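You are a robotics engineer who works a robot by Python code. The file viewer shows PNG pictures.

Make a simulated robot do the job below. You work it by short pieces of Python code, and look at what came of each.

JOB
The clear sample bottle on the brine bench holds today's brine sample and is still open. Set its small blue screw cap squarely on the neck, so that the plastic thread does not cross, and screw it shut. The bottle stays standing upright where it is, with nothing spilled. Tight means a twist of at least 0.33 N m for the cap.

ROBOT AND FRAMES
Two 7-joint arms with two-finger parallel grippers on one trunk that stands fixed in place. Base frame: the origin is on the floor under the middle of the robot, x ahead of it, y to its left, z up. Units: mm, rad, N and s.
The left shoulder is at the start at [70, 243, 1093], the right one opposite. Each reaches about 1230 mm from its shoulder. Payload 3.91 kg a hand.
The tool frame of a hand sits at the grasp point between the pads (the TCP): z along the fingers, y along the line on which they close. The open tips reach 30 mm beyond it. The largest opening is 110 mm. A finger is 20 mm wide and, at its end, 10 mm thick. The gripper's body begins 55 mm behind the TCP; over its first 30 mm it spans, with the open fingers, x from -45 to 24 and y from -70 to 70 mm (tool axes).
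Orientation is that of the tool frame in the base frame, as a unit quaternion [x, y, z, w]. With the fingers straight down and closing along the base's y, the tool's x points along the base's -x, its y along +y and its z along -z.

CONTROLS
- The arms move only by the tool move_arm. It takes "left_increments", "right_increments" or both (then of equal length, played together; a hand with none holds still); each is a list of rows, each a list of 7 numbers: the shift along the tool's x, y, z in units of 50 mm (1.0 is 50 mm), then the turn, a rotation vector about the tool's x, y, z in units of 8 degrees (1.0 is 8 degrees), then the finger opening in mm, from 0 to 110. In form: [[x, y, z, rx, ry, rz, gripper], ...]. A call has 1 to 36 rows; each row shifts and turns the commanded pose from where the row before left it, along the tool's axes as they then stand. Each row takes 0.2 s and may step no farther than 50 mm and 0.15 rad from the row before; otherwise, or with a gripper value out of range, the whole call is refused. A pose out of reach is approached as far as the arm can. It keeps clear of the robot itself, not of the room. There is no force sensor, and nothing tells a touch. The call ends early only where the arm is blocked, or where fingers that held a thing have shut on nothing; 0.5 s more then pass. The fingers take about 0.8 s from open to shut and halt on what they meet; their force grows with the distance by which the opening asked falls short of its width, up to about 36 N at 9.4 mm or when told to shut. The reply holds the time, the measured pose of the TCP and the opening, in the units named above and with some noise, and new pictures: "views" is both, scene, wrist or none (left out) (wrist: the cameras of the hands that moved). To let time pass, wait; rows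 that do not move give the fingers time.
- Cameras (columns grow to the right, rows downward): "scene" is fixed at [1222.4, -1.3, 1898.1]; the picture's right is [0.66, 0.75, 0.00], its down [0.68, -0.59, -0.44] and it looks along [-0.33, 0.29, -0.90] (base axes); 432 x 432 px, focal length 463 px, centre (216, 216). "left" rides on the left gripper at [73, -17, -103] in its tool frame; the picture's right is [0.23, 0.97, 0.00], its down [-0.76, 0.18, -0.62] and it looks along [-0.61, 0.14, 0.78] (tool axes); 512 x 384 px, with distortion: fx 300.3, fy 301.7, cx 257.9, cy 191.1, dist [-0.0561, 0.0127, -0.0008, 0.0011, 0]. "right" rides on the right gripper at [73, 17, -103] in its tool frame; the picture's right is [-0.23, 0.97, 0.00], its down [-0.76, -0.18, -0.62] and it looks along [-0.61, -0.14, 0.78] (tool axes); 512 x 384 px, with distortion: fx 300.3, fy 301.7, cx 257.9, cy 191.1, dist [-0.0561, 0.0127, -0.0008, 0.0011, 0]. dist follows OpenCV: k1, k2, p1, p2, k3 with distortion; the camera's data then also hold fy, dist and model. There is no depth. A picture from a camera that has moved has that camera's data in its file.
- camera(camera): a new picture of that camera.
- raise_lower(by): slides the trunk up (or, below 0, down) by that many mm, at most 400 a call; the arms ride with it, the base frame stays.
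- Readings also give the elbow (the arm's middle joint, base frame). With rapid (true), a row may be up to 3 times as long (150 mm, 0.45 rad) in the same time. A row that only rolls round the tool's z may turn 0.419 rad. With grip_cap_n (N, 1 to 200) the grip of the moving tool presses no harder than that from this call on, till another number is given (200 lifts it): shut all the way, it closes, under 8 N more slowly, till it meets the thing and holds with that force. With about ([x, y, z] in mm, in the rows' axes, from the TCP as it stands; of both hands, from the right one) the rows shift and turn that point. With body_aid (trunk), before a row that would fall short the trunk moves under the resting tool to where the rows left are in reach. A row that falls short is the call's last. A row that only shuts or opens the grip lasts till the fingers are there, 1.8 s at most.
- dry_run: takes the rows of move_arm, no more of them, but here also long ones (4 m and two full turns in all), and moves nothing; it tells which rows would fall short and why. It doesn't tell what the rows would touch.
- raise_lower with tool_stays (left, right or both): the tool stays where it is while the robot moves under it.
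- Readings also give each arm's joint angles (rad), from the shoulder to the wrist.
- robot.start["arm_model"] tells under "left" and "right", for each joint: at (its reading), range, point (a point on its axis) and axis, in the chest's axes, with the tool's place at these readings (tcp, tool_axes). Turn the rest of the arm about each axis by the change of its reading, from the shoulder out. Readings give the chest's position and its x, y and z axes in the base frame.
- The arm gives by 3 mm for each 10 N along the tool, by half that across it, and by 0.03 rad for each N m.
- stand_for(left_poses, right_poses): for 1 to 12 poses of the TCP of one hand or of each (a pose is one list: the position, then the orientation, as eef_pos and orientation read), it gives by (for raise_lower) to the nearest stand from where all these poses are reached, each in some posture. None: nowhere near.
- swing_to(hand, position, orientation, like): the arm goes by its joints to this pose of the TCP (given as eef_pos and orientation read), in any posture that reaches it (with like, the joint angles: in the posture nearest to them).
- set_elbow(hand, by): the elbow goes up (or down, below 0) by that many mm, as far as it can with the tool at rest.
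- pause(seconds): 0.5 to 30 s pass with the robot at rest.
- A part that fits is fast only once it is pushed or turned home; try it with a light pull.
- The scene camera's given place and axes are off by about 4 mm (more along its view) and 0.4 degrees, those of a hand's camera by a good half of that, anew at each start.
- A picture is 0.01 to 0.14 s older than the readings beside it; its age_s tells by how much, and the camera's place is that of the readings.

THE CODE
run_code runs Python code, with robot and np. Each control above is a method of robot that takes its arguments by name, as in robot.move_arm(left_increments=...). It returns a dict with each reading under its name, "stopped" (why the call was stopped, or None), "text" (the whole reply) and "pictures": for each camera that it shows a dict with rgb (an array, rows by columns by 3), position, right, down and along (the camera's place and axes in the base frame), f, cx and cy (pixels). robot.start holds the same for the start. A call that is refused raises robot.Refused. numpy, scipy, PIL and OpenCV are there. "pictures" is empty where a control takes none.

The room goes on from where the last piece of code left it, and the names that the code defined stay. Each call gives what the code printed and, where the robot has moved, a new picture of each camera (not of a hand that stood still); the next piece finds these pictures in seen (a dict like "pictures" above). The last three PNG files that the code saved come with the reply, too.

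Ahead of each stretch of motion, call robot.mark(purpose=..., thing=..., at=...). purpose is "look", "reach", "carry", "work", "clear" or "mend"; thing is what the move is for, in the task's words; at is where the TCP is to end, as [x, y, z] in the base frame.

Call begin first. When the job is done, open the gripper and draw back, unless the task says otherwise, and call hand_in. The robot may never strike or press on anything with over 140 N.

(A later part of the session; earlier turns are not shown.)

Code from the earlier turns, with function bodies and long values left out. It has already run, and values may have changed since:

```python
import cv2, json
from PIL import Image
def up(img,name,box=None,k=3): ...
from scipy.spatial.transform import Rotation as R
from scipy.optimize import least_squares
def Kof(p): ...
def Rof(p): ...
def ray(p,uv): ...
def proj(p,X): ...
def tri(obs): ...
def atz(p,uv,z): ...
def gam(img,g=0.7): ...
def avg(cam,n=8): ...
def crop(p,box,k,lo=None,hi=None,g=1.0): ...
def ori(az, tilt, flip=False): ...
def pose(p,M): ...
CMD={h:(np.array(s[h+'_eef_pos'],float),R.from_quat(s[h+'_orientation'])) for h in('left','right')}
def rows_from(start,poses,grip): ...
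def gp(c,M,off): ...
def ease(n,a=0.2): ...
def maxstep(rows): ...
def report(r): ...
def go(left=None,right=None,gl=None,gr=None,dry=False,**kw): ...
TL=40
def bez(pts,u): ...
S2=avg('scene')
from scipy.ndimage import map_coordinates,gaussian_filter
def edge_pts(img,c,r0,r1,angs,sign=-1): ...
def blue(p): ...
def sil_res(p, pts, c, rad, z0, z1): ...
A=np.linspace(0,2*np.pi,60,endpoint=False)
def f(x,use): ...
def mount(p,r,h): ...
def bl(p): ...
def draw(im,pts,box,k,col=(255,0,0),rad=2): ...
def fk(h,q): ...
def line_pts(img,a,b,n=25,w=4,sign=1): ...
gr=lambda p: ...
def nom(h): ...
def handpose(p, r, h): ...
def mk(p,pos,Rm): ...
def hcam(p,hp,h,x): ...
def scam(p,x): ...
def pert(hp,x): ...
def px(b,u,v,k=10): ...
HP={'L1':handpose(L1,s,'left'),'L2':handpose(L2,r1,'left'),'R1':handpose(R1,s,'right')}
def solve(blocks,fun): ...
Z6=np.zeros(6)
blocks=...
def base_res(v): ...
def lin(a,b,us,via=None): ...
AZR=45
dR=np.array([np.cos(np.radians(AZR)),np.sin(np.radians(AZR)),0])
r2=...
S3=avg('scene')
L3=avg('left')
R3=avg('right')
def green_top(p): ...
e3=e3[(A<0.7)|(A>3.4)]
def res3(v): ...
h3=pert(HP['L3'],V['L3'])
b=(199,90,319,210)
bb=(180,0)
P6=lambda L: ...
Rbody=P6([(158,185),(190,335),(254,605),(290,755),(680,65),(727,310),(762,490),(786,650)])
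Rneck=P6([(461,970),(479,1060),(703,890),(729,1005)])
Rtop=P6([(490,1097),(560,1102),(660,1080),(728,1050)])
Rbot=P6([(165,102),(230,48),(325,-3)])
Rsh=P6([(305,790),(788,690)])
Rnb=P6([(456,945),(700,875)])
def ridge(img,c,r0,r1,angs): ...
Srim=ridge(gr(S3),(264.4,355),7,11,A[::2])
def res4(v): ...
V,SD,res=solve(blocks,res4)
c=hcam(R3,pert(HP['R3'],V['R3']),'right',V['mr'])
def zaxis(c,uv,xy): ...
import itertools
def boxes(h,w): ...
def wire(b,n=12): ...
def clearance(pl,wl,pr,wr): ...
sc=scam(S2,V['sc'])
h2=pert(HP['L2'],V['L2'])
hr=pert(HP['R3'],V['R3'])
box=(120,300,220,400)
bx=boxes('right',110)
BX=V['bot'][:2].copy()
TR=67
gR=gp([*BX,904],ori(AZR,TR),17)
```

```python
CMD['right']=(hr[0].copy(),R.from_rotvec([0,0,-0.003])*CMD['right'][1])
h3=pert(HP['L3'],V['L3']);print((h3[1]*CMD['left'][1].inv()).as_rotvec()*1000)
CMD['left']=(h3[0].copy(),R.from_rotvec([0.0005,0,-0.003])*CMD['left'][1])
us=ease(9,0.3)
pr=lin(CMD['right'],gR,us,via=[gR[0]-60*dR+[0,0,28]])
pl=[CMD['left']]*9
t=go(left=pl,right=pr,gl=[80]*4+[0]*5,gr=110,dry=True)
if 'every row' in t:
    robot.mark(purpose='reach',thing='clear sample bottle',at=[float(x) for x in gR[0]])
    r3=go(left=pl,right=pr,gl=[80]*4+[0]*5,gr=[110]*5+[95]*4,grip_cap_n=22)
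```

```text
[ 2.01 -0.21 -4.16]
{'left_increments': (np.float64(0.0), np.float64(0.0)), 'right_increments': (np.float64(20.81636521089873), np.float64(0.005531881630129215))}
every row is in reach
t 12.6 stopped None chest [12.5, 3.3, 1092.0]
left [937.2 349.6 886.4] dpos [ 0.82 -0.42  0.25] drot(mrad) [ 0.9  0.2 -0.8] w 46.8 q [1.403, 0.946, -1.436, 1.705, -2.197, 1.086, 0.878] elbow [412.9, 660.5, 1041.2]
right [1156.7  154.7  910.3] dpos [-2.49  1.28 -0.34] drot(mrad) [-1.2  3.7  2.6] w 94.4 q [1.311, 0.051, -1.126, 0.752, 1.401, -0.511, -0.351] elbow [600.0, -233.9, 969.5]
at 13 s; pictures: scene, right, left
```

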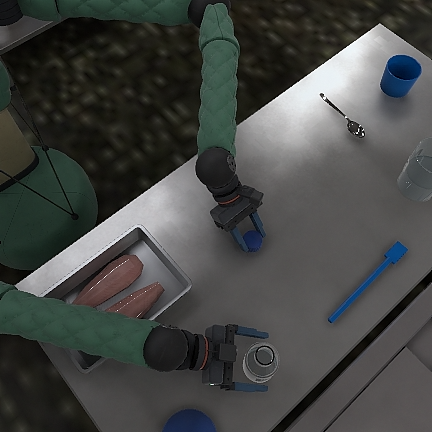

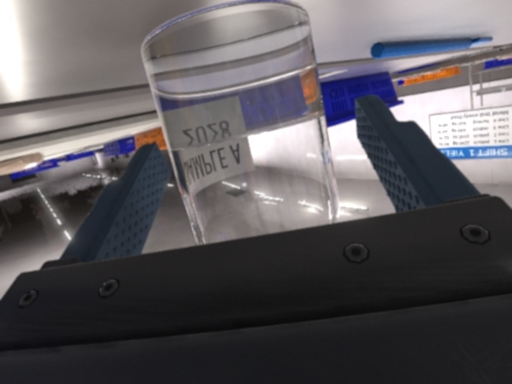

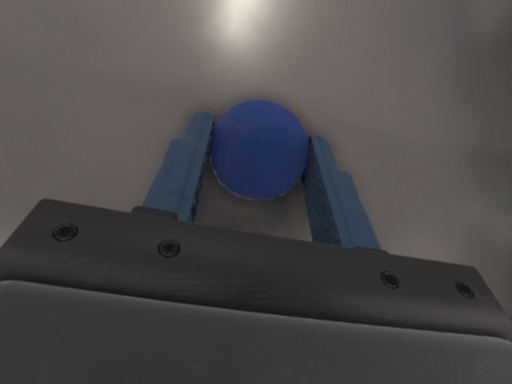

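```python
S4=avg('scene');L4=avg('left');R4=avg('right')
HP['L4']=handpose(L4,r3,'left');HP['R4']=handpose(R4,r3,'right');print(HP['R4'][0],HP['L4'][0])
def circ(c,rad,z,n=60):
    th=np.linspace(0,2*np.pi,n,endpoint=False);return np.c_[c[0]+rad*np.cos(th),c[1]+rad*np.sin(th),np.full(n,z)]
c=hcam(R4,HP['R4'],'right',V['mr']);b=(110,0,400,260)
im=crop(R4,b,4)
for z in(852.5,880,910,935):draw(im,proj(c,circ(BX,35.3,z)),b,4,rad=1)
Image.fromarray(im).save('a.png')
Image.fromarray(crop(S4,(200,310,300,410),10,g=0.7)).save('b.png')
```

```text
[1156.49  153.78  909.62] [936.61 350.11 886.47]
at 13 s; pictures: a.png, b.png
```

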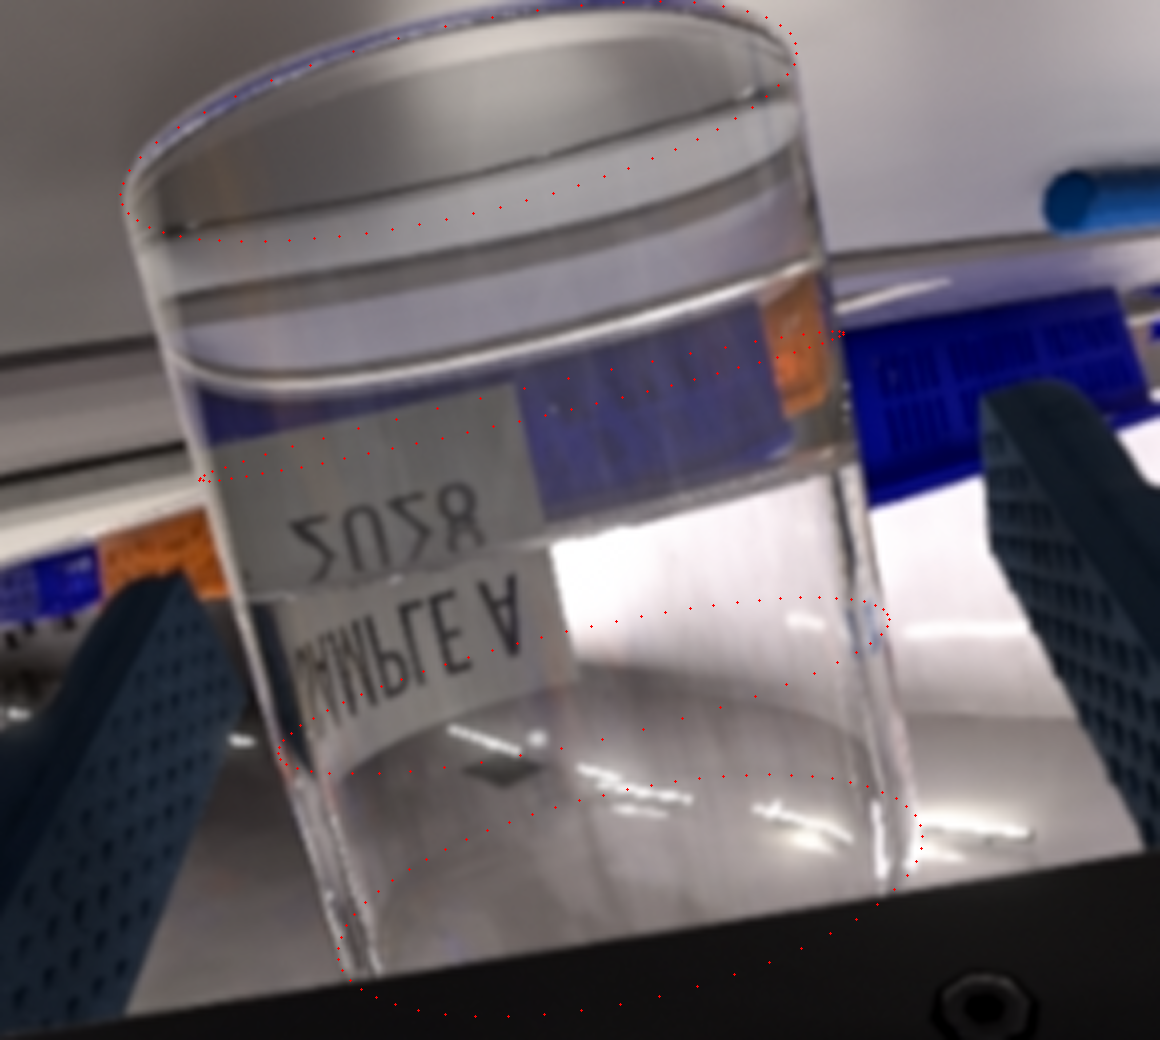

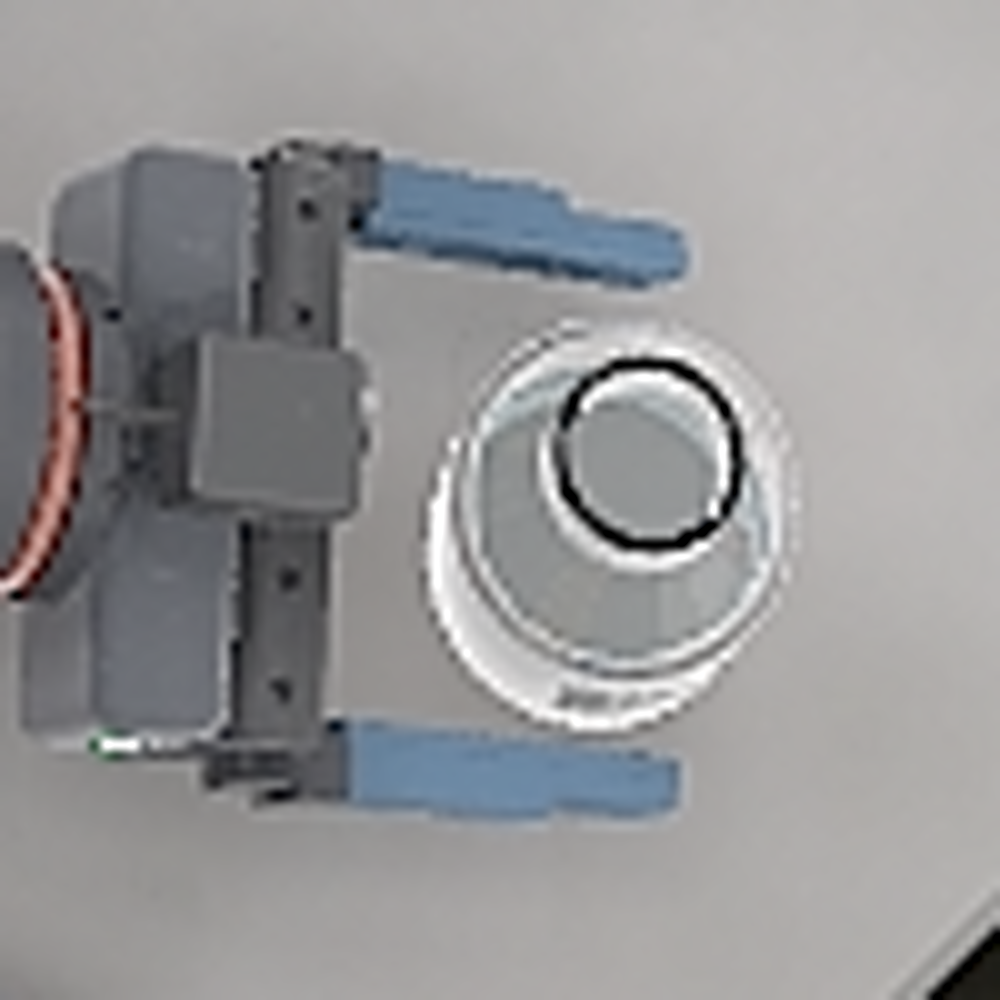

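```python
P4=lambda L:np.array([px((110,0),u,v,4) for u,v in L])
Rb4=P4([(126,225),(155,335),(181,432),(205,510),(228,595),(800,100),(830,255),(842,330),(869,500)])
Rbot4=P4([(200,107),(300,62),(420,21)])
for k in('R4',):blocks[k]=(Z6,[0.7]*3+[1.5]*3)
def res5(v):
    b=v['bot'];z0=v['cap'][3];c=hcam(R4,pert(HP['R4'],v['R4']),'right',v['mr'])
    return np.concatenate([res4(v),sil_res(c,Rb4,b,b[2],z0,970)/0.7,sil_res(c,Rbot4,b,b[2],z0,970)/2])
V,SD,res=solve(blocks,res5);print(V['bot'],V['cap'],res5(V)[-12:])
BX=V['bot'][:2].copy();hr=pert(HP['R4'],V['R4']);print('grip centre',hr[0]+hr[1].apply([0,0,17]),(hr[1]*gR[1].inv()).as_rotvec()*1000)
CMD['right']=(hr[0].copy(),CMD['right'][1])
gR=gp([*BX,904],ori(AZR,TR),17)
# cap in the left hand
h3=pert(HP['L3'],V['L3']);capT=h3[1].inv().apply(np.array([*V['cap'][:2],V['cap'][4]])-h3[0]);print('cap top in tool',capT)
e4=edge_pts(bl(L4),(259,150),42,54,A,-1);e3a=edge_pts(bl(L3),(259,150),42,54,A,-1);m=(A>4.0)&(A<5.7);print('cap shift px',(e4-e3a)[m].mean(0))
def cp(top,az): 
    M=ori(az,TL,True);return (np.array(top,float)-M.apply(capT),M)
AZ0=43
top0=CMD['left'][0]+CMD['left'][1].apply(capT)
dv=np.array([np.cos(np.radians(25)),np.sin(np.radians(25)),0])
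top1=np.array([*BX,1030.])-58*dv
n=17;us=ease(n,0.25)
pl=[cp(bez([top0,top0+[0,0,130],top1+[-85,25,25],top1],u),AZ0*max(0,(u-0.08)/0.92)) for u in us]
pr=lin(CMD['right'],gR,[0.5]+[1]*(n-1))
g=[90,84,79,75,72]+[0]*(n-5)
print([clearance(a,47,gR,75)[0] for a in pl])
t=go(left=pl,right=pr,gl=0,gr=g,dry=True)
if 'every row' in t and min(clearance(a,47,gR,75)[0] for a in pl)>20:
    robot.mark(purpose='carry',thing='small blue screw cap',at=[float(x) for x in cp([*BX,993],AZ0)[0]])
    r4=go(left=pl,right=pr,gl=0,gr=g,grip_cap_n=22)
```

```text
[1170.15  164.25   35.38   18.26  986.15   16.99] [949.47 350.36  23.14 852.34 876.19] [-1.1  -0.09  0.65  0.19  0.77 -1.45  0.52  0.58  0.66 -0.23 -0.17  0.44]
grip centre [1167.62  165.16  903.01] [-0.85  3.66  4.54]
cap top in tool [ 3.65 -0.4  16.06]
cap shift px [0.09 0.16]
[188.5, 187.8, 183.0, 173.1, 156.8, 137.5, 117.5, 97.3, 75.1, 55.5, 45.8, 37.6, 31.5, 30.9, 30.9, 30.8, 30.7]
{'left_increments': (np.float64(30.74956269547904), np.float64(0.06390681642996673)), 'right_increments': (np.float64(1.3859791634056111), np.float64(0.0))}
every row is in reach
t 16.3 stopped None chest [15.6, 0.7, 1092.6]
left [1108.6  130.4 1039.9] dpos [ 0.33 -0.1  -0.06] drot(mrad) [ 2.8  4.1 -1.6] w 46.1 q [1.628, 0.244, -1.443, 0.949, -2.311, 1.604, 1.389] elbow [599.9, 338.1, 1130.1]
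right [1159.3  153.6  909.1] dpos [ 0.21  0.41 -1.54] drot(mrad) [-0.5 -0.8  3.9] w 69.7 q [1.321, 0.049, -1.141, 0.747, 1.415, -0.504, -0.356] elbow [598.7, -234.8, 975.9]
at 16 s; pictures: scene, right, left
```

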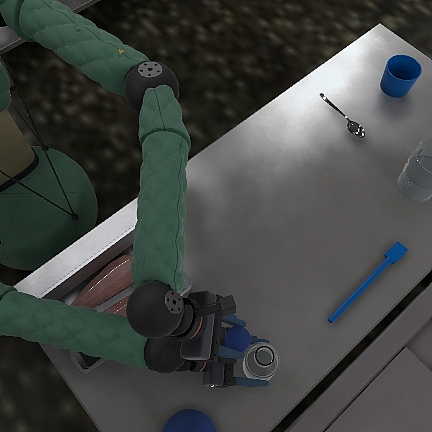

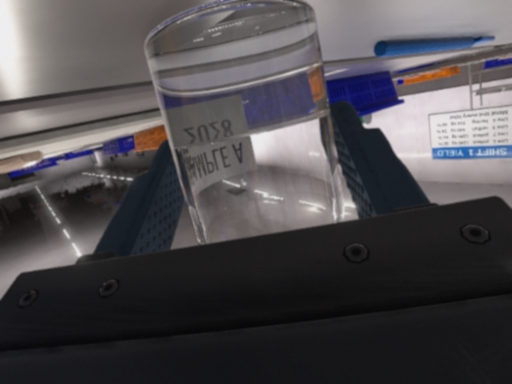

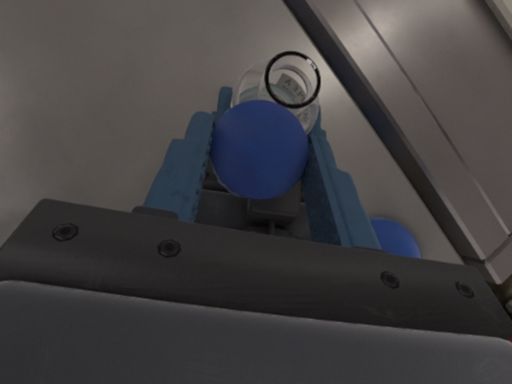

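```python
S5=avg('scene');L5=avg('left');R5=avg('right')
HP['L5']=handpose(L5,r4,'left');HP['R5']=handpose(R5,r4,'right')
for k,h in(('L5','left'),('R5','right')):print(HP[k][0]-CMD[h][0],(HP[k][1]*CMD[h][1].inv()).as_rotvec()*1000)
Lrim=ridge(gr(L5),(292.5,80),23,31,A)
c=hcam(L5,HP['L5'],'left',V['ml'])
def fitcirc(c,pts,z):
    X=np.array([atz(c,uv,z)[:2] for uv in pts]);q=least_squares(lambda x:np.linalg.norm(X-x[:2],axis=1)-x[2],[*X.mean(0),17],loss='soft_l1',f_scale=0.2);return q.x,q.fun.std()
for z in(984,986,988):print(z,fitcirc(c,Lrim,z))
Srim5=ridge(gr(S5),(264.4,355),7,11,A[::2]);sc=scam(S5,V['sc']);print('scene',fitcirc(sc,Srim,986.2),fitcirc(sc,Srim5,986.2))
e5=edge_pts(bl(L5),(259,150),42,54,A,-1);m=((A>4.0)&(A<5.7));print('cap shift px',(e5-e3a)[m].mean(0),(e5-e3a)[(A>0.8)&(A<2)].mean(0))
b=(195,35,345,215);Image.fromarray(draw(crop(L5,b,6,g=0.7),Lrim,b,6,rad=1)).save('a.png')
c=hcam(R5,HP['R5'],'right',V['mr']);b=(110,0,400,260);im=crop(R5,b,4)
for z in(852.5,880,910,935):draw(im,proj(c,circ(BX,35.3,z)),b,4,rad=1)
Image.fromarray(im).save('b.png')
```

```text
[-0.1  -0.09 -0.32] [ 3.06  3.82 -2.77]
[ 0.95  0.14 -1.35] [-0.72 -0.81  4.58]
984 (array([1170.78,  163.56,   17.13]), np.float64(0.35389327989373304))
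986 (array([1169.88,  163.25,   16.95]), np.float64(0.34999337641265454))
988 (array([1168.98,  162.95,   16.76]), np.float64(0.34609375903476614))
scene (array([1170.1 ,  164.3 ,   16.97]), np.float64(0.22217351570733362)) (array([1170.45,  163.48,   16.98]), np.float64(0.23575493384722085))
cap shift px [0.13 0.13] [0.08 0.38]
at 16 s; pictures: a.png, b.png
```

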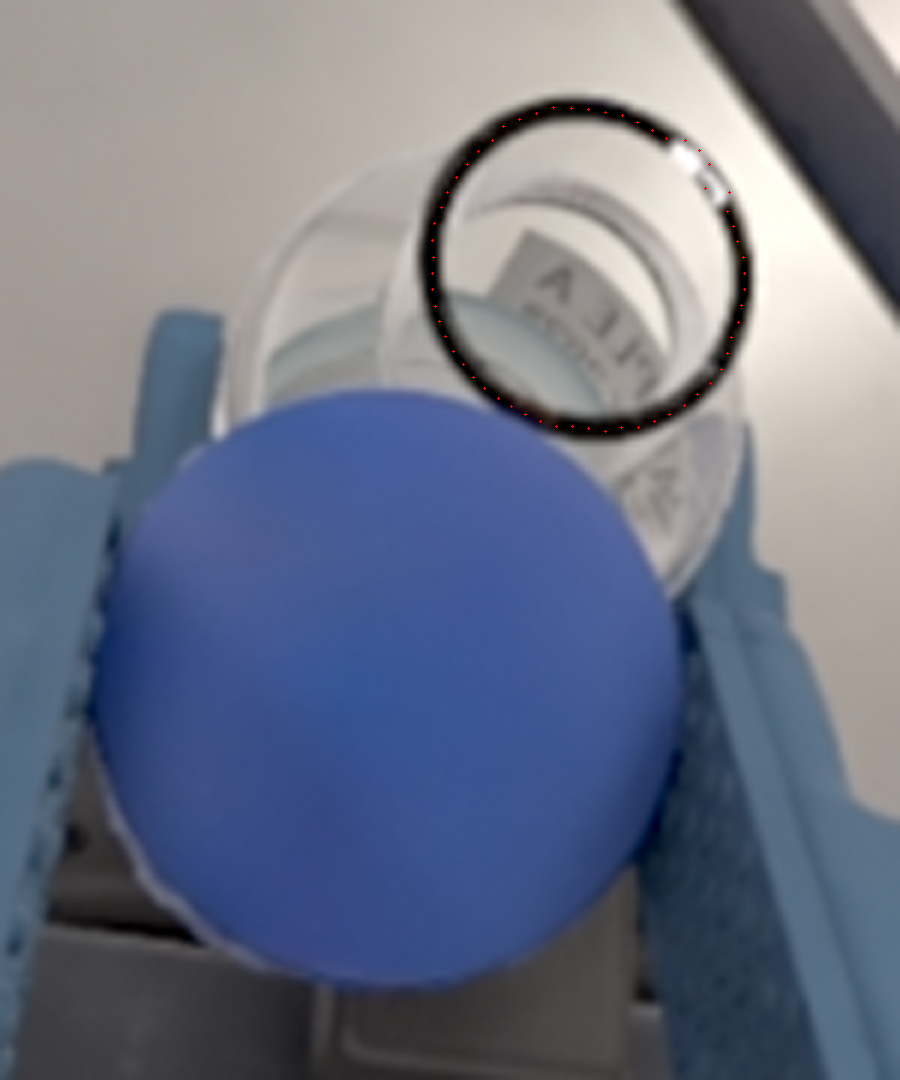

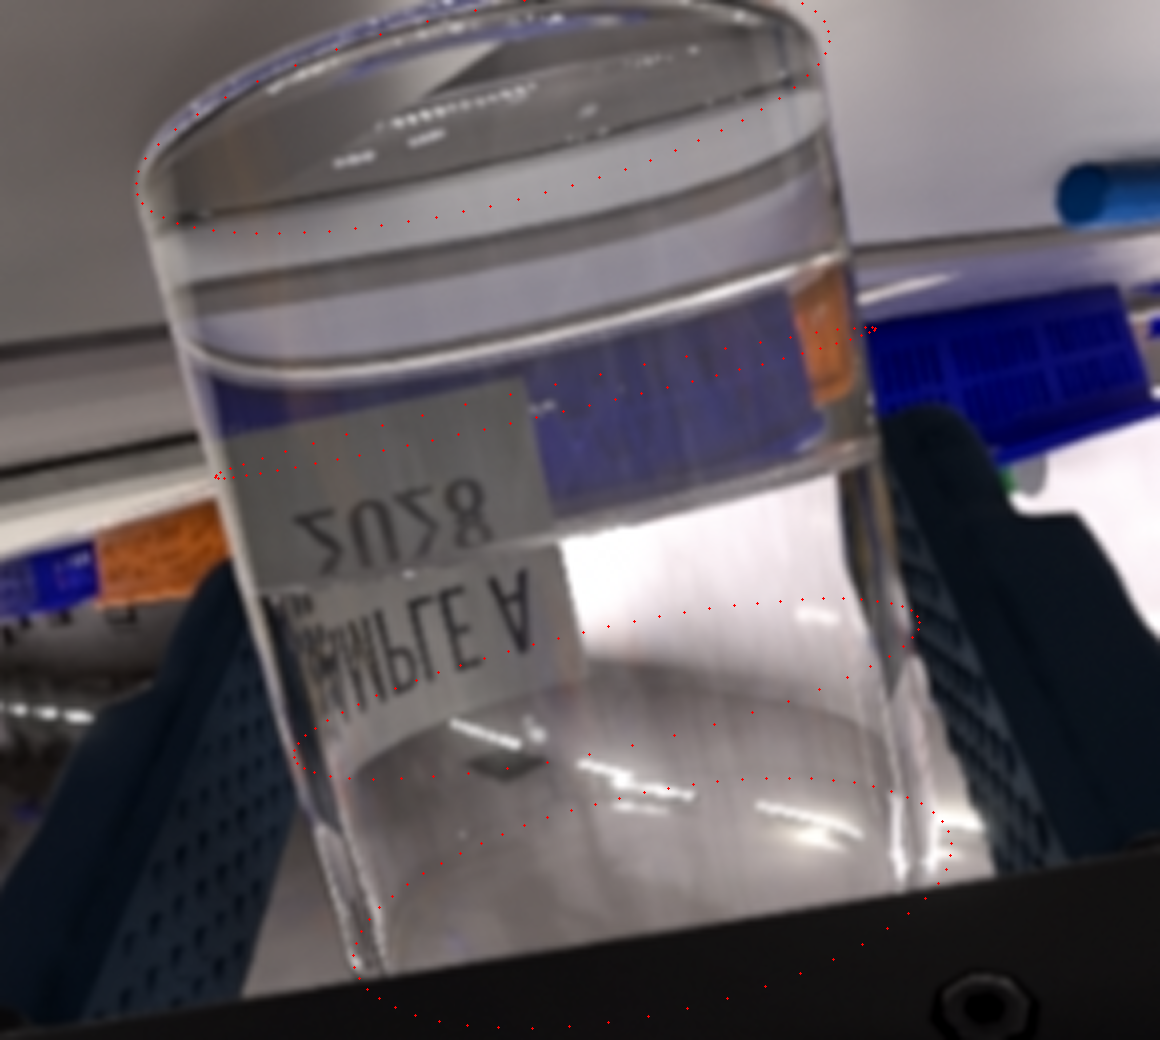

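```python
NX=np.array([1170.1,163.4])
CMD['left']=(CMD['left'][0]+[-0.1,-0.1,-0.3],R.from_rotvec([0.002,0.003,-0.002])*CMD['left'][1])
top0=CMD['left'][0]+CMD['left'][1].apply(capT)
tops=[bez([top0,[*NX,1032],[*NX,1028],[*NX,1018]],u) for u in [0.05,0.16,0.32,0.52,0.76,1]]+[[*NX,z] for z in(1013,1009,1005,1001.5,999)]
print(np.array(tops))
pl=[cp(p,AZ0) for p in tops]
t=go(left=pl,gl=0,dry=True)
if 'every row' in t:
    r5=go(left=pl,gl=0)
def look(r,n=6):
    o={'r':r,'S':avg('scene',n),'L':avg('left',n),'R':avg('right',n),'cmd':dict(CMD)}
    for k,h in(('L','left'),('R','right')):
        hp=handpose(o[k],r,h);o['hp'+k]=hp;print(h,'dpos',hp[0]-CMD[h][0],'drot',(hp[1]*CMD[h][1].inv()).as_rotvec()*1000)
    print('cap top by readings',o['hpL'][0]+o['hpL'][1].apply(capT))
    e=edge_pts(bl(o['L']),(259,150),42,56,A,-1);m=((A>3.9)&(A<5.8))|((A>0.7)&(A<1.9))
    c=hcam(o['L'],(np.zeros(3),ori(0,TL,True)),'left',V['ml']);z=ori(0,TL,True).apply(capT)[2]
    print('cap in hand (fwd,left,r)',fitcirc(c,e[m],z)[0]-fitcirc(c,e3a[m],z)[0])
    return o
O5=look(r5)
```

```text
[[1124.98  143.03 1029.99]
 [1138.91  149.32 1030.32]
 [1153.55  155.93 1029.98]
 [1164.28  160.77 1028.22]
 [1169.37  163.07 1024.16]
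 [1170.1   163.4  1018.  ]
 [1170.1   163.4  1013.  ]
 [1170.1   163.4  1009.  ]
 [1170.1   163.4  1005.  ]
 [1170.1   163.4  1001.5 ]
 [1170.1   163.4   999.  ]]
{'left_increments': (np.float64(16.070788102967594), np.float64(0.004123105625617658))}
every row is in reach
t 18.8 stopped None chest [15.7, 0.5, 1092.6]
left [1161.9  154.  1010.3] dpos [ 1.12 -0.16  1.34] drot(mrad) [-4.2 -0.7 -2.6] w 46.1 q [1.611, 0.159, -1.452, 0.695, -2.318, 1.461, 1.288] elbow [610.0, 290.5, 1119.4]
right [1159.4  153.4  909.1] dpos [ 0.31  0.21 -1.54] drot(mrad) [-1.3  2.5  7.3] w 69.7 q [1.321, 0.049, -1.14, 0.747, 1.414, -0.504, -0.354] elbow [598.7, -234.8, 975.9]
left dpos [0.32 0.13 0.95] drot [-3.68 -0.75 -2.58]
right dpos [ 0.97  0.07 -1.42] drot [-0.8   1.46  6.03]
cap top by readings [1170.45  163.47  999.92]
cap in hand (fwd,left,r) [-0.02 -0.24 -0.11]
at 19 s; pictures: scene, left
```

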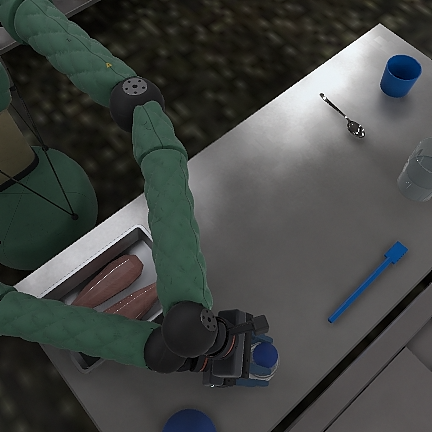

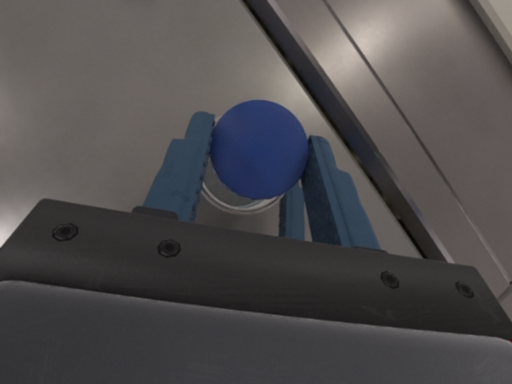

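```python
pl=[cp([*NX,z],AZ0) for z in(997.2,995.4,994)]
r6=go(left=pl,gl=0);O6=look(r6)
def shift(a,b,box):
    A_=gr(a).astype(np.float32);B_=gr(b).astype(np.float32)
    T=A_[box[1]:box[3],box[0]:box[2]];W=np.array([[1,0,box[0]],[0,1,box[1]]],np.float32)
    try: cc,W=cv2.findTransformECC(T,B_,W,cv2.MOTION_TRANSLATION,(3,100,1e-6),None,3)
    except Exception as e: return None
    return np.array([W[0,2]-box[0],W[1,2]-box[1],cc])
RB={'label':(185,120,243,175),'far_sign':(432,110,505,162),'far_left':(30,135,130,175),'scoop':(368,30,440,62)}
def rshift(a,b):
    for k,bx in RB.items():print('  right cam',k,shift(a,b,bx))
rshift(R5,O5['R']);rshift(O5['R'],O6['R'])
print(r5['chest axes'],r6['chest axes'])
def ledge(o):
    p=o['L'];g=gr(p)
    e=line_pts(g,(247,12),(425,252),w=9,sign=1);return e
for o in(O5,O6):
    c=hcam(o['L'],o['cmd']['left'],'left',V['ml']);e=ledge(o);print(np.array([atz(c,uv,852.3)[0] for uv in e[::3]]))
b=(170,85,370,255)
Image.fromarray(np.hstack([crop(O5['L'],b,4,g=0.7),crop(O6['L'],b,4,g=0.7)])).save('a.png')
```

```text
t 19.7 stopped None chest [15.3, 0.4, 1092.7]
left [1160.1  154.3 1006.8] dpos [-0.68  0.14  2.84] drot(mrad) [ 0.3 -1.7 -0.9] w 46.1 q [1.607, 0.161, -1.454, 0.696, -2.32, 1.461, 1.29] elbow [611.4, 292.6, 1118.0]
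right [1159.4  153.2  909. ] dpos [ 0.31  0.01 -1.64] drot(mrad) [ 0.6 -3.4  4.1] w 69.7 q [1.319, 0.049, -1.14, 0.745, 1.414, -0.503, -0.358] elbow [599.9, -237.2, 971.8]
left dpos [-0.61  1.36  2.79] drot [ 0.72 -1.91 -1.69]
right dpos [ 1.08 -0.18 -1.42] drot [-0.21 -3.05  4.22]
cap top by readings [1169.53  164.75  996.82]
cap in hand (fwd,left,r) [-0.05 -0.14 -0.16]
  right cam label [-0.02  0.05  0.99]
  right cam far_sign [ 0.4  -0.18  0.99]
  right cam far_left [0.36 0.39 1.  ]
  right cam scoop [ 0.17 -0.25  1.  ]
  right cam label [-0.11 -0.13  0.99]
  right cam far_sign [-0.18 -0.16  1.  ]
  right cam far_left [-0.21 -0.9   1.  ]
  right cam scoop [ 0.29 -0.15  1.  ]
[[0.9999, -0.0001, -0.0138], [0.0, 1.0, -0.0008], [0.0138, 0.0008, 0.9999]] [[0.9999, 0.0, -0.0134], [0.0, 1.0, -0.0007], [0.0134, 0.0007, 0.9999]]
[1274.78 1274.72 1272.09 1272.19 1274.89 1274.69 1274.86 1275.08 1275.01]
[1274.24 1274.2  1271.72 1271.73 1274.4  1274.33 1274.52 1274.67 1274.85]
at 20 s; pictures: scene, left, a.png
```

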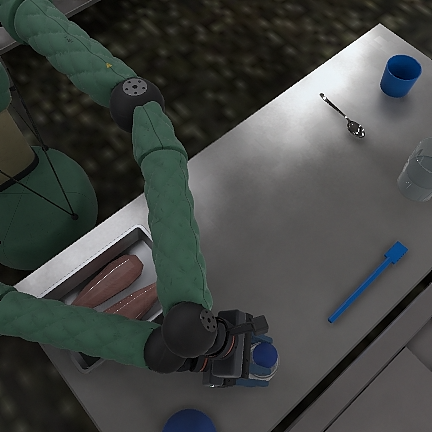

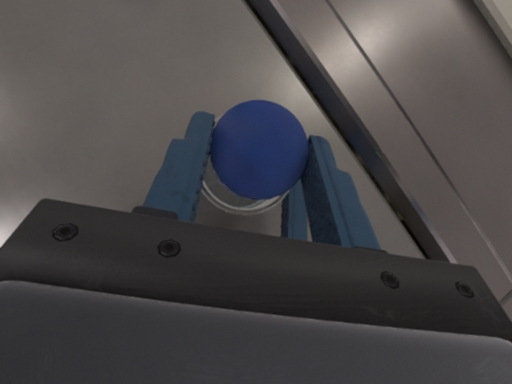

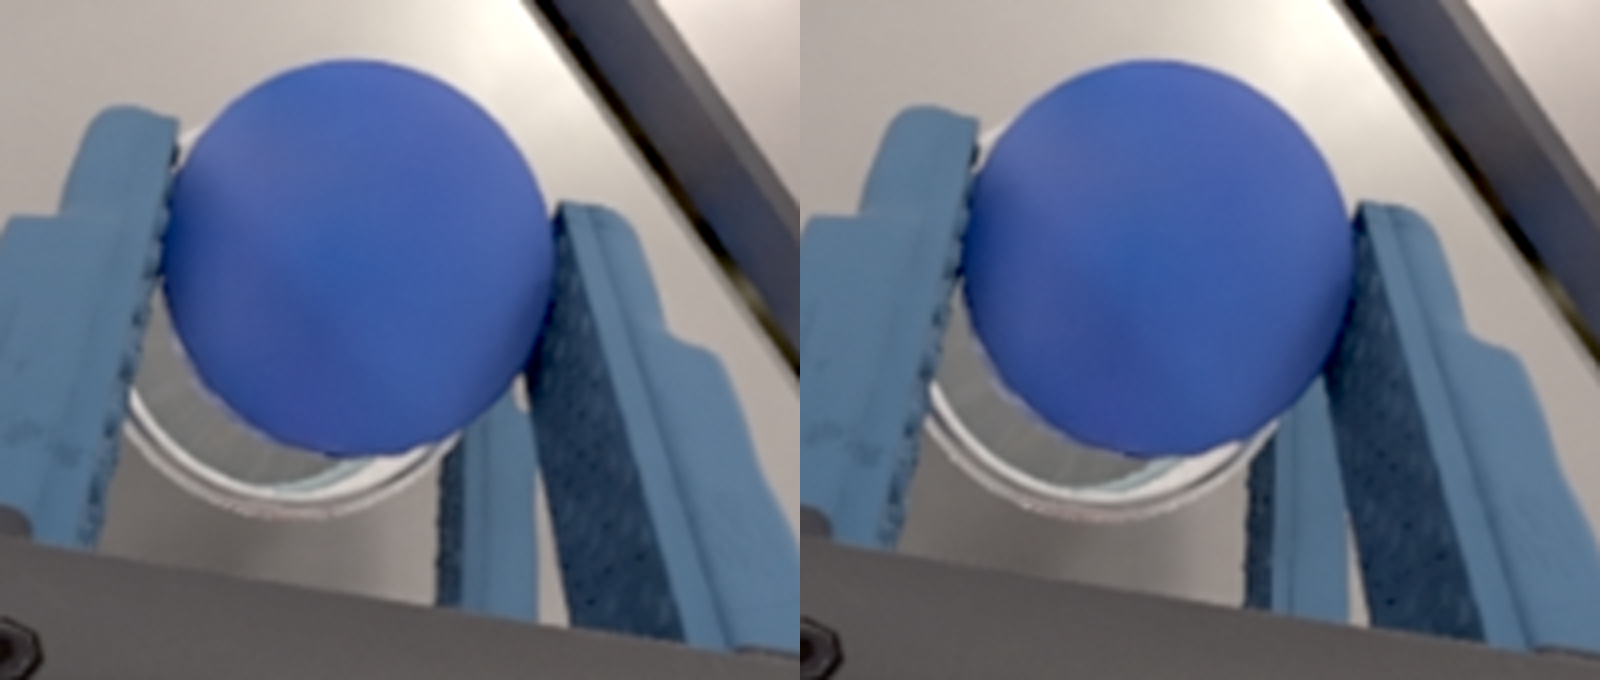

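```python
hp=cp([*NX,996.5],AZ0);c=hcam(O6['L'],hp,'left',V['ml']);b=(180,85,330,235);im=crop(O6['L'],b,7,g=0.7)
draw(im,proj(c,circ(NX,35.3,937,90)),b,7,rad=1);draw(im,proj(c,circ(NX,23.1,996.5)),b,7,(0,255,0),rad=1);draw(im,proj(c,circ(NX,23.4,972.7)),b,7,(255,255,0),rad=1)
Image.fromarray(im).save('a.png')
AZ1=-53
def arc(a0,a1,z0,z1,n,a=0.2): return [cp([*NX,z0+(z1-z0)*u],a0+(a1-a0)*u) for u in ease(n,a)]
pl=arc(AZ0,AZ1,994,993.6,20)
t=go(left=pl,gl=0,dry=True)
```

```text
{'left_increments': (np.float64(1.3741754288586787), np.float64(0.10471975511965985))}
every row is in reach
at 20 s; pictures: scene, a.png
```

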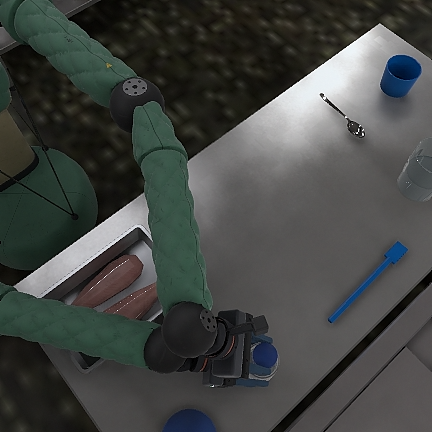

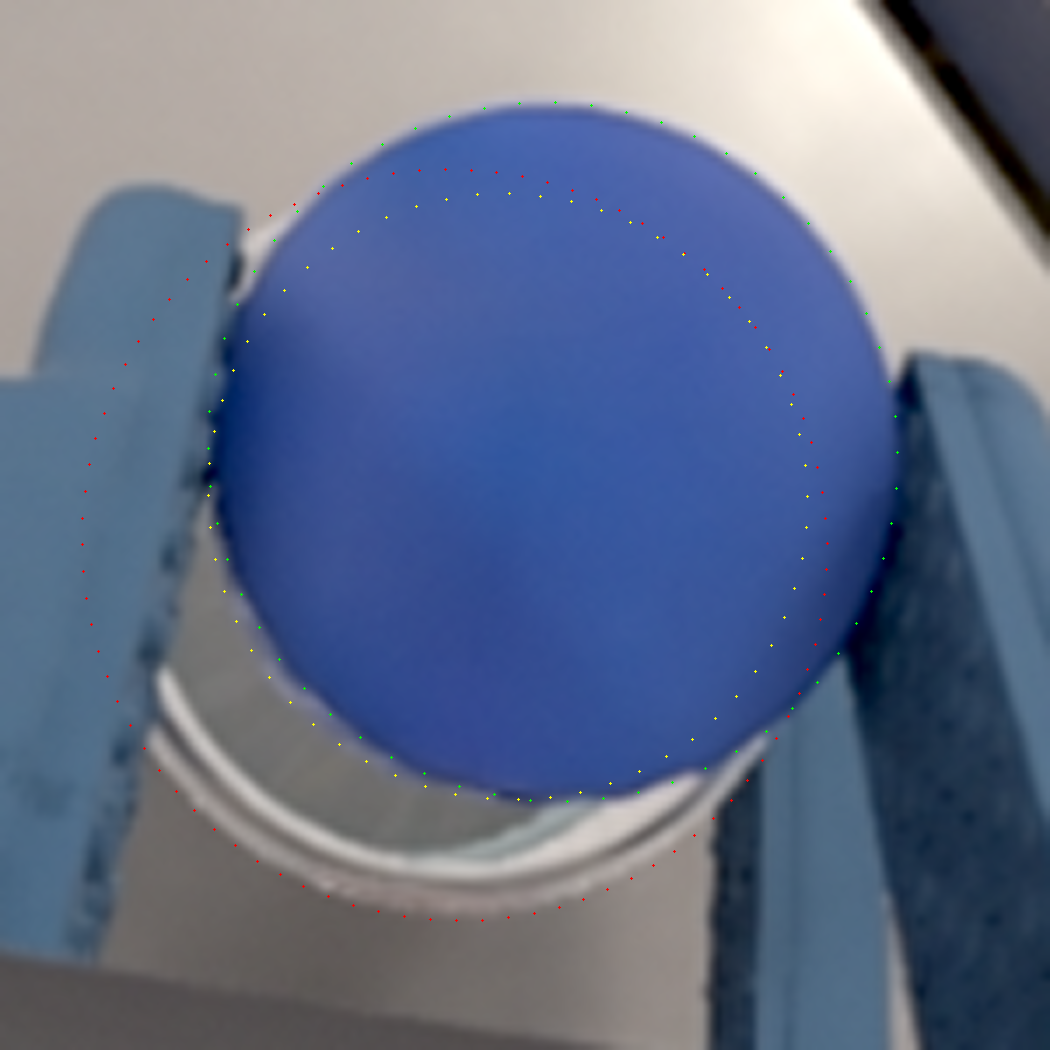

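```python
robot.mark(purpose='work',thing='small blue screw cap',at=[float(x) for x in pl[-1][0]])
r7=go(left=pl,gl=0);O7=look(r7);rshift(R5,O7['R'])
b=(170,85,370,255)
Image.fromarray(np.hstack([crop(O6['L'],b,4,g=0.7),crop(O7['L'],b,4,g=0.7)])).save('a.png')
```

```text
t 23.8 stopped None chest [14.6, 3.0, 1092.2]
left [1161.7  174.2 1006.3] dpos [-0.18  0.57  2.74] drot(mrad) [ 1.2 -6.7  4.7] w 46.1 q [1.503, 0.328, -1.121, 0.689, -1.546, 1.196, -0.653] elbow [589.8, 387.3, 1075.0]
right [1159.3  153.9  909.3] dpos [ 0.21  0.71 -1.34] drot(mrad) [-4.8  2.2  4.7] w 69.7 q [1.321, 0.049, -1.141, 0.747, 1.408, -0.508, -0.349] elbow [599.2, -236.8, 972.6]
left dpos [0.01 1.1  2.6 ] drot [ 0.44 -7.02  4.93]
right dpos [ 0.82  0.1  -1.24] drot [-4.29  2.25  3.82]
cap top by readings [1170.23  164.55  996.25]
cap in hand (fwd,left,r) [-0.07  0.04 -0.  ]
  right cam label [0.08 0.25 0.91]
  right cam far_sign [0.85 1.6  0.99]
  right cam far_left [0.79 0.47 1.  ]
  right cam scoop [0.38 1.   1.  ]
at 24 s; pictures: scene, left, a.png
```

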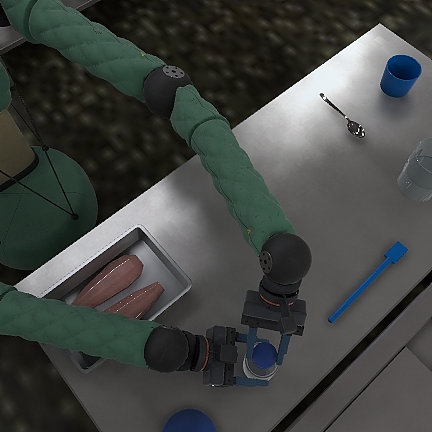

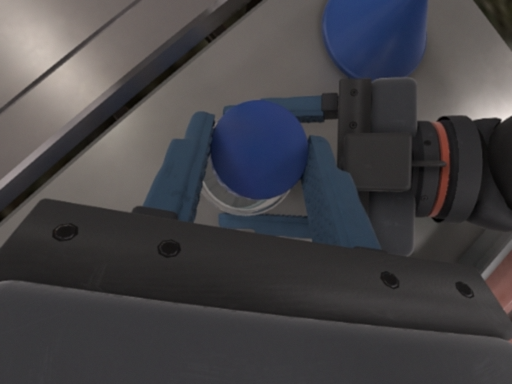

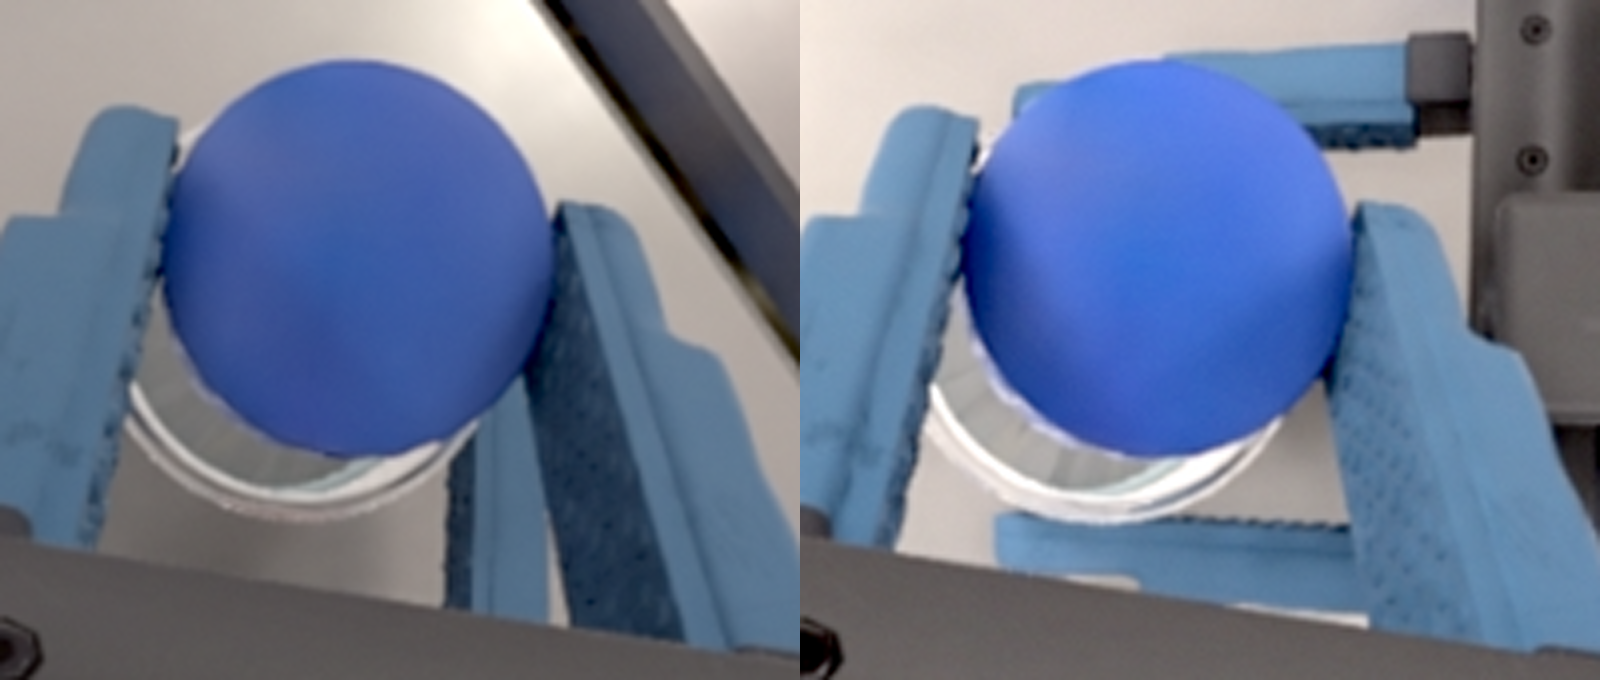

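```python
FAR=[(432,110,505,162),(30,135,130,175),(0,175,75,235),(345,70,400,105),(425,65,510,105)]
def rrot(a,b):
    c=hcam(R5,gR,'right',V['mr']);va=[];vb=[]
    for bx in FAR:
        sft=shift(a,b,bx)
        if sft is None or sft[2]<0.9:continue
        uv=np.array([(bx[0]+bx[2])/2,(bx[1]+bx[3])/2]);va.append(ray(c,uv)[1]);vb.append(ray(c,uv+sft[:2])[1])
    Q,rs=R.align_vectors(va,vb);return Q.as_rotvec()*1000,round(rs*1000,2),len(va)
for o in(O5,O6,O7):print('right hand turn mrad',rrot(R5,o['R']))
pl=[CMD['left']]+arc(AZ1,AZ0,993.6,995.3,15,0.2)
t=go(left=pl,gl=58,dry=True)
if 'every row' in t:
    robot.mark(purpose='reach',thing='small blue screw cap',at=[float(x) for x in pl[-1][0]])
    r8=go(left=pl,gl=58);O8=look(r8);rshift(R5,O8['R']);print(rrot(R5,O8['R']))
    b=(170,85,370,255)
    Image.fromarray(np.hstack([crop(O6['L'],b,4,g=0.7),crop(O8['L'],b,4,g=0.7)])).save('a.png')
```

```text
right hand turn mrad (array([ 0.93,  1.42, -0.58]), np.float64(0.34), 5)
right hand turn mrad (array([ 0.52, -1.44, -0.76]), np.float64(0.27), 5)
right hand turn mrad (array([-4.14,  1.43, -1.67]), np.float64(0.53), 5)
{'left_increments': (np.float64(1.8367510235665165), np.float64(0.13962634015954645))}
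every row is in reach
t 27.5 stopped None chest [14.9, 1.2, 1092.3]
left [1162.5  156.4 1005.5] dpos [1.72 2.24 0.24] drot(mrad) [-5.2 -7.4  7.7] w 58.3 q [1.614, 0.164, -1.477, 0.702, -2.3, 1.456, 1.306] elbow [608.3, 294.5, 1121.2]
right [1158.4  152.8  911.1] dpos [-0.69 -0.39  0.46] drot(mrad) [1.4 1.8 3.8] w 69.7 q [1.319, 0.051, -1.138, 0.752, 1.408, -0.506, -0.349] elbow [600.7, -236.1, 972.6]
left dpos [1.25 1.9  0.25] drot [-4.67 -6.4   5.57]
right dpos [-0.17 -0.18 -0.33] drot [-0.17  1.15  4.35]
cap top by readings [1171.36  165.3   995.57]
cap in hand (fwd,left,r) [-2.39 -0.45 -0.14]
  right cam label [0.08 0.24 0.97]
  right cam far_sign [ 0.23 -0.4   0.99]
  right cam far_left [0.19 0.34 1.  ]
  right cam scoop [-0.59 -0.46  1.  ]
(array([ 1.68,  1.33, -0.01]), np.float64(0.75), 5)
at 28 s; pictures: scene, left, a.png
```

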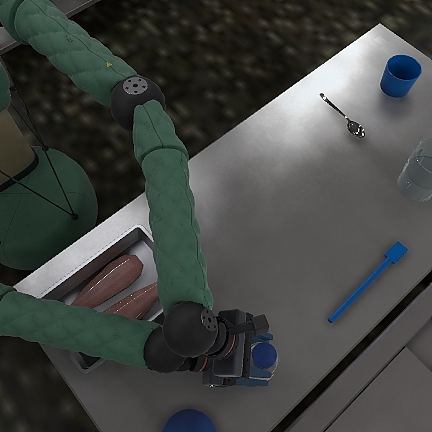

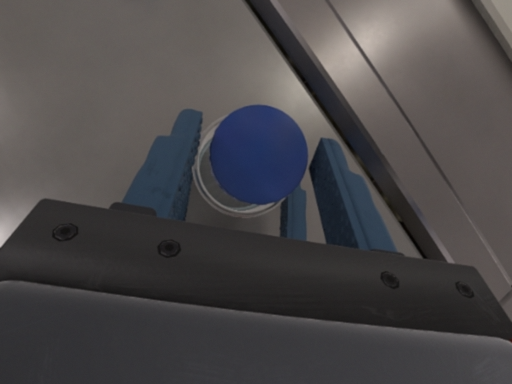

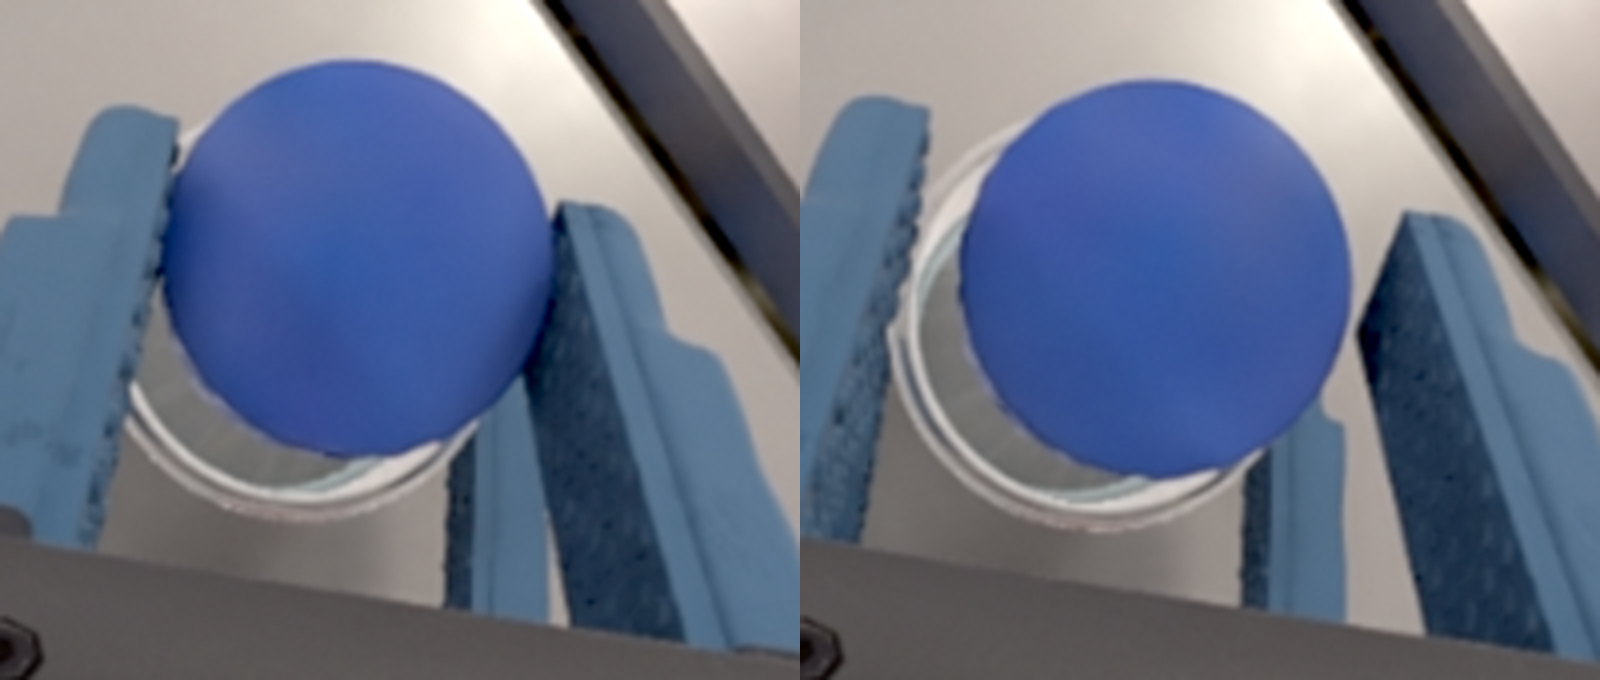

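```python
def arc2(a0,a1,p0,p1,n,a=0.2): return [cp(np.array(p0)+(np.array(p1)-p0)*u,a0+(a1-a0)*u) for u in ease(n,a)]
PS=NX+[-1.4,-1.5];PE=NX+[-0.4,-1.2]
def after(r,prev):
    o=look(r);print('label shift',shift(R5,o['R'],RB['label']),'right hand turn',rrot(R5,o['R']))
    b=(170,85,370,255);Image.fromarray(np.hstack([crop(prev['L'],b,4,g=0.7),crop(o['L'],b,4,g=0.7)])).save('a.png');return o
st=cp([*PS,995.0],AZ0)
pl=[st,st,st]+arc2(AZ0,AZ1,[*PS,995.0],[*PE,993.2],18)
g=[52,0,0]+[0]*18
t=go(left=pl,gl=g,dry=True)
if 'every row' in t:
    robot.mark(purpose='work',thing='small blue screw cap',at=[float(x) for x in pl[-1][0]])
    r9=go(left=pl,gl=g);O9=after(r9,O7)
```

```text
{'left_increments': (np.float64(2.073644135332828), np.float64(0.11599726720946947))}
every row is in reach
t 32.4 stopped None chest [14.9, 2.0, 1092.4]
left [1162.1  174.  1004. ] dpos [0.62 1.57 0.84] drot(mrad) [ 0.9 -0.3  0.9] w 45.9 q [1.51, 0.323, -1.138, 0.677, -1.527, 1.197, -0.661] elbow [592.5, 383.5, 1073.2]
right [1158.9  153.   911.2] dpos [-0.19 -0.19  0.56] drot(mrad) [-1.8  5.2  3. ] w 69.7 q [1.321, 0.049, -1.138, 0.747, 1.408, -0.51, -0.346] elbow [601.5, -232.9, 974.4]
left dpos [0.9  1.66 0.67] drot [ 0.29 -0.43  0.08]
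right dpos [0.23 0.1  0.42] drot [-2.13  5.65  3.4 ]
cap top by readings [1170.61  163.86  993.87]
cap in hand (fwd,left,r) [-0.18 -0.28  0.03]
label shift [0.18 0.42 0.88] right hand turn (array([-0.19,  5.88, -2.9 ]), np.float64(1.02), 5)
at 32 s; pictures: scene, left, a.png
```

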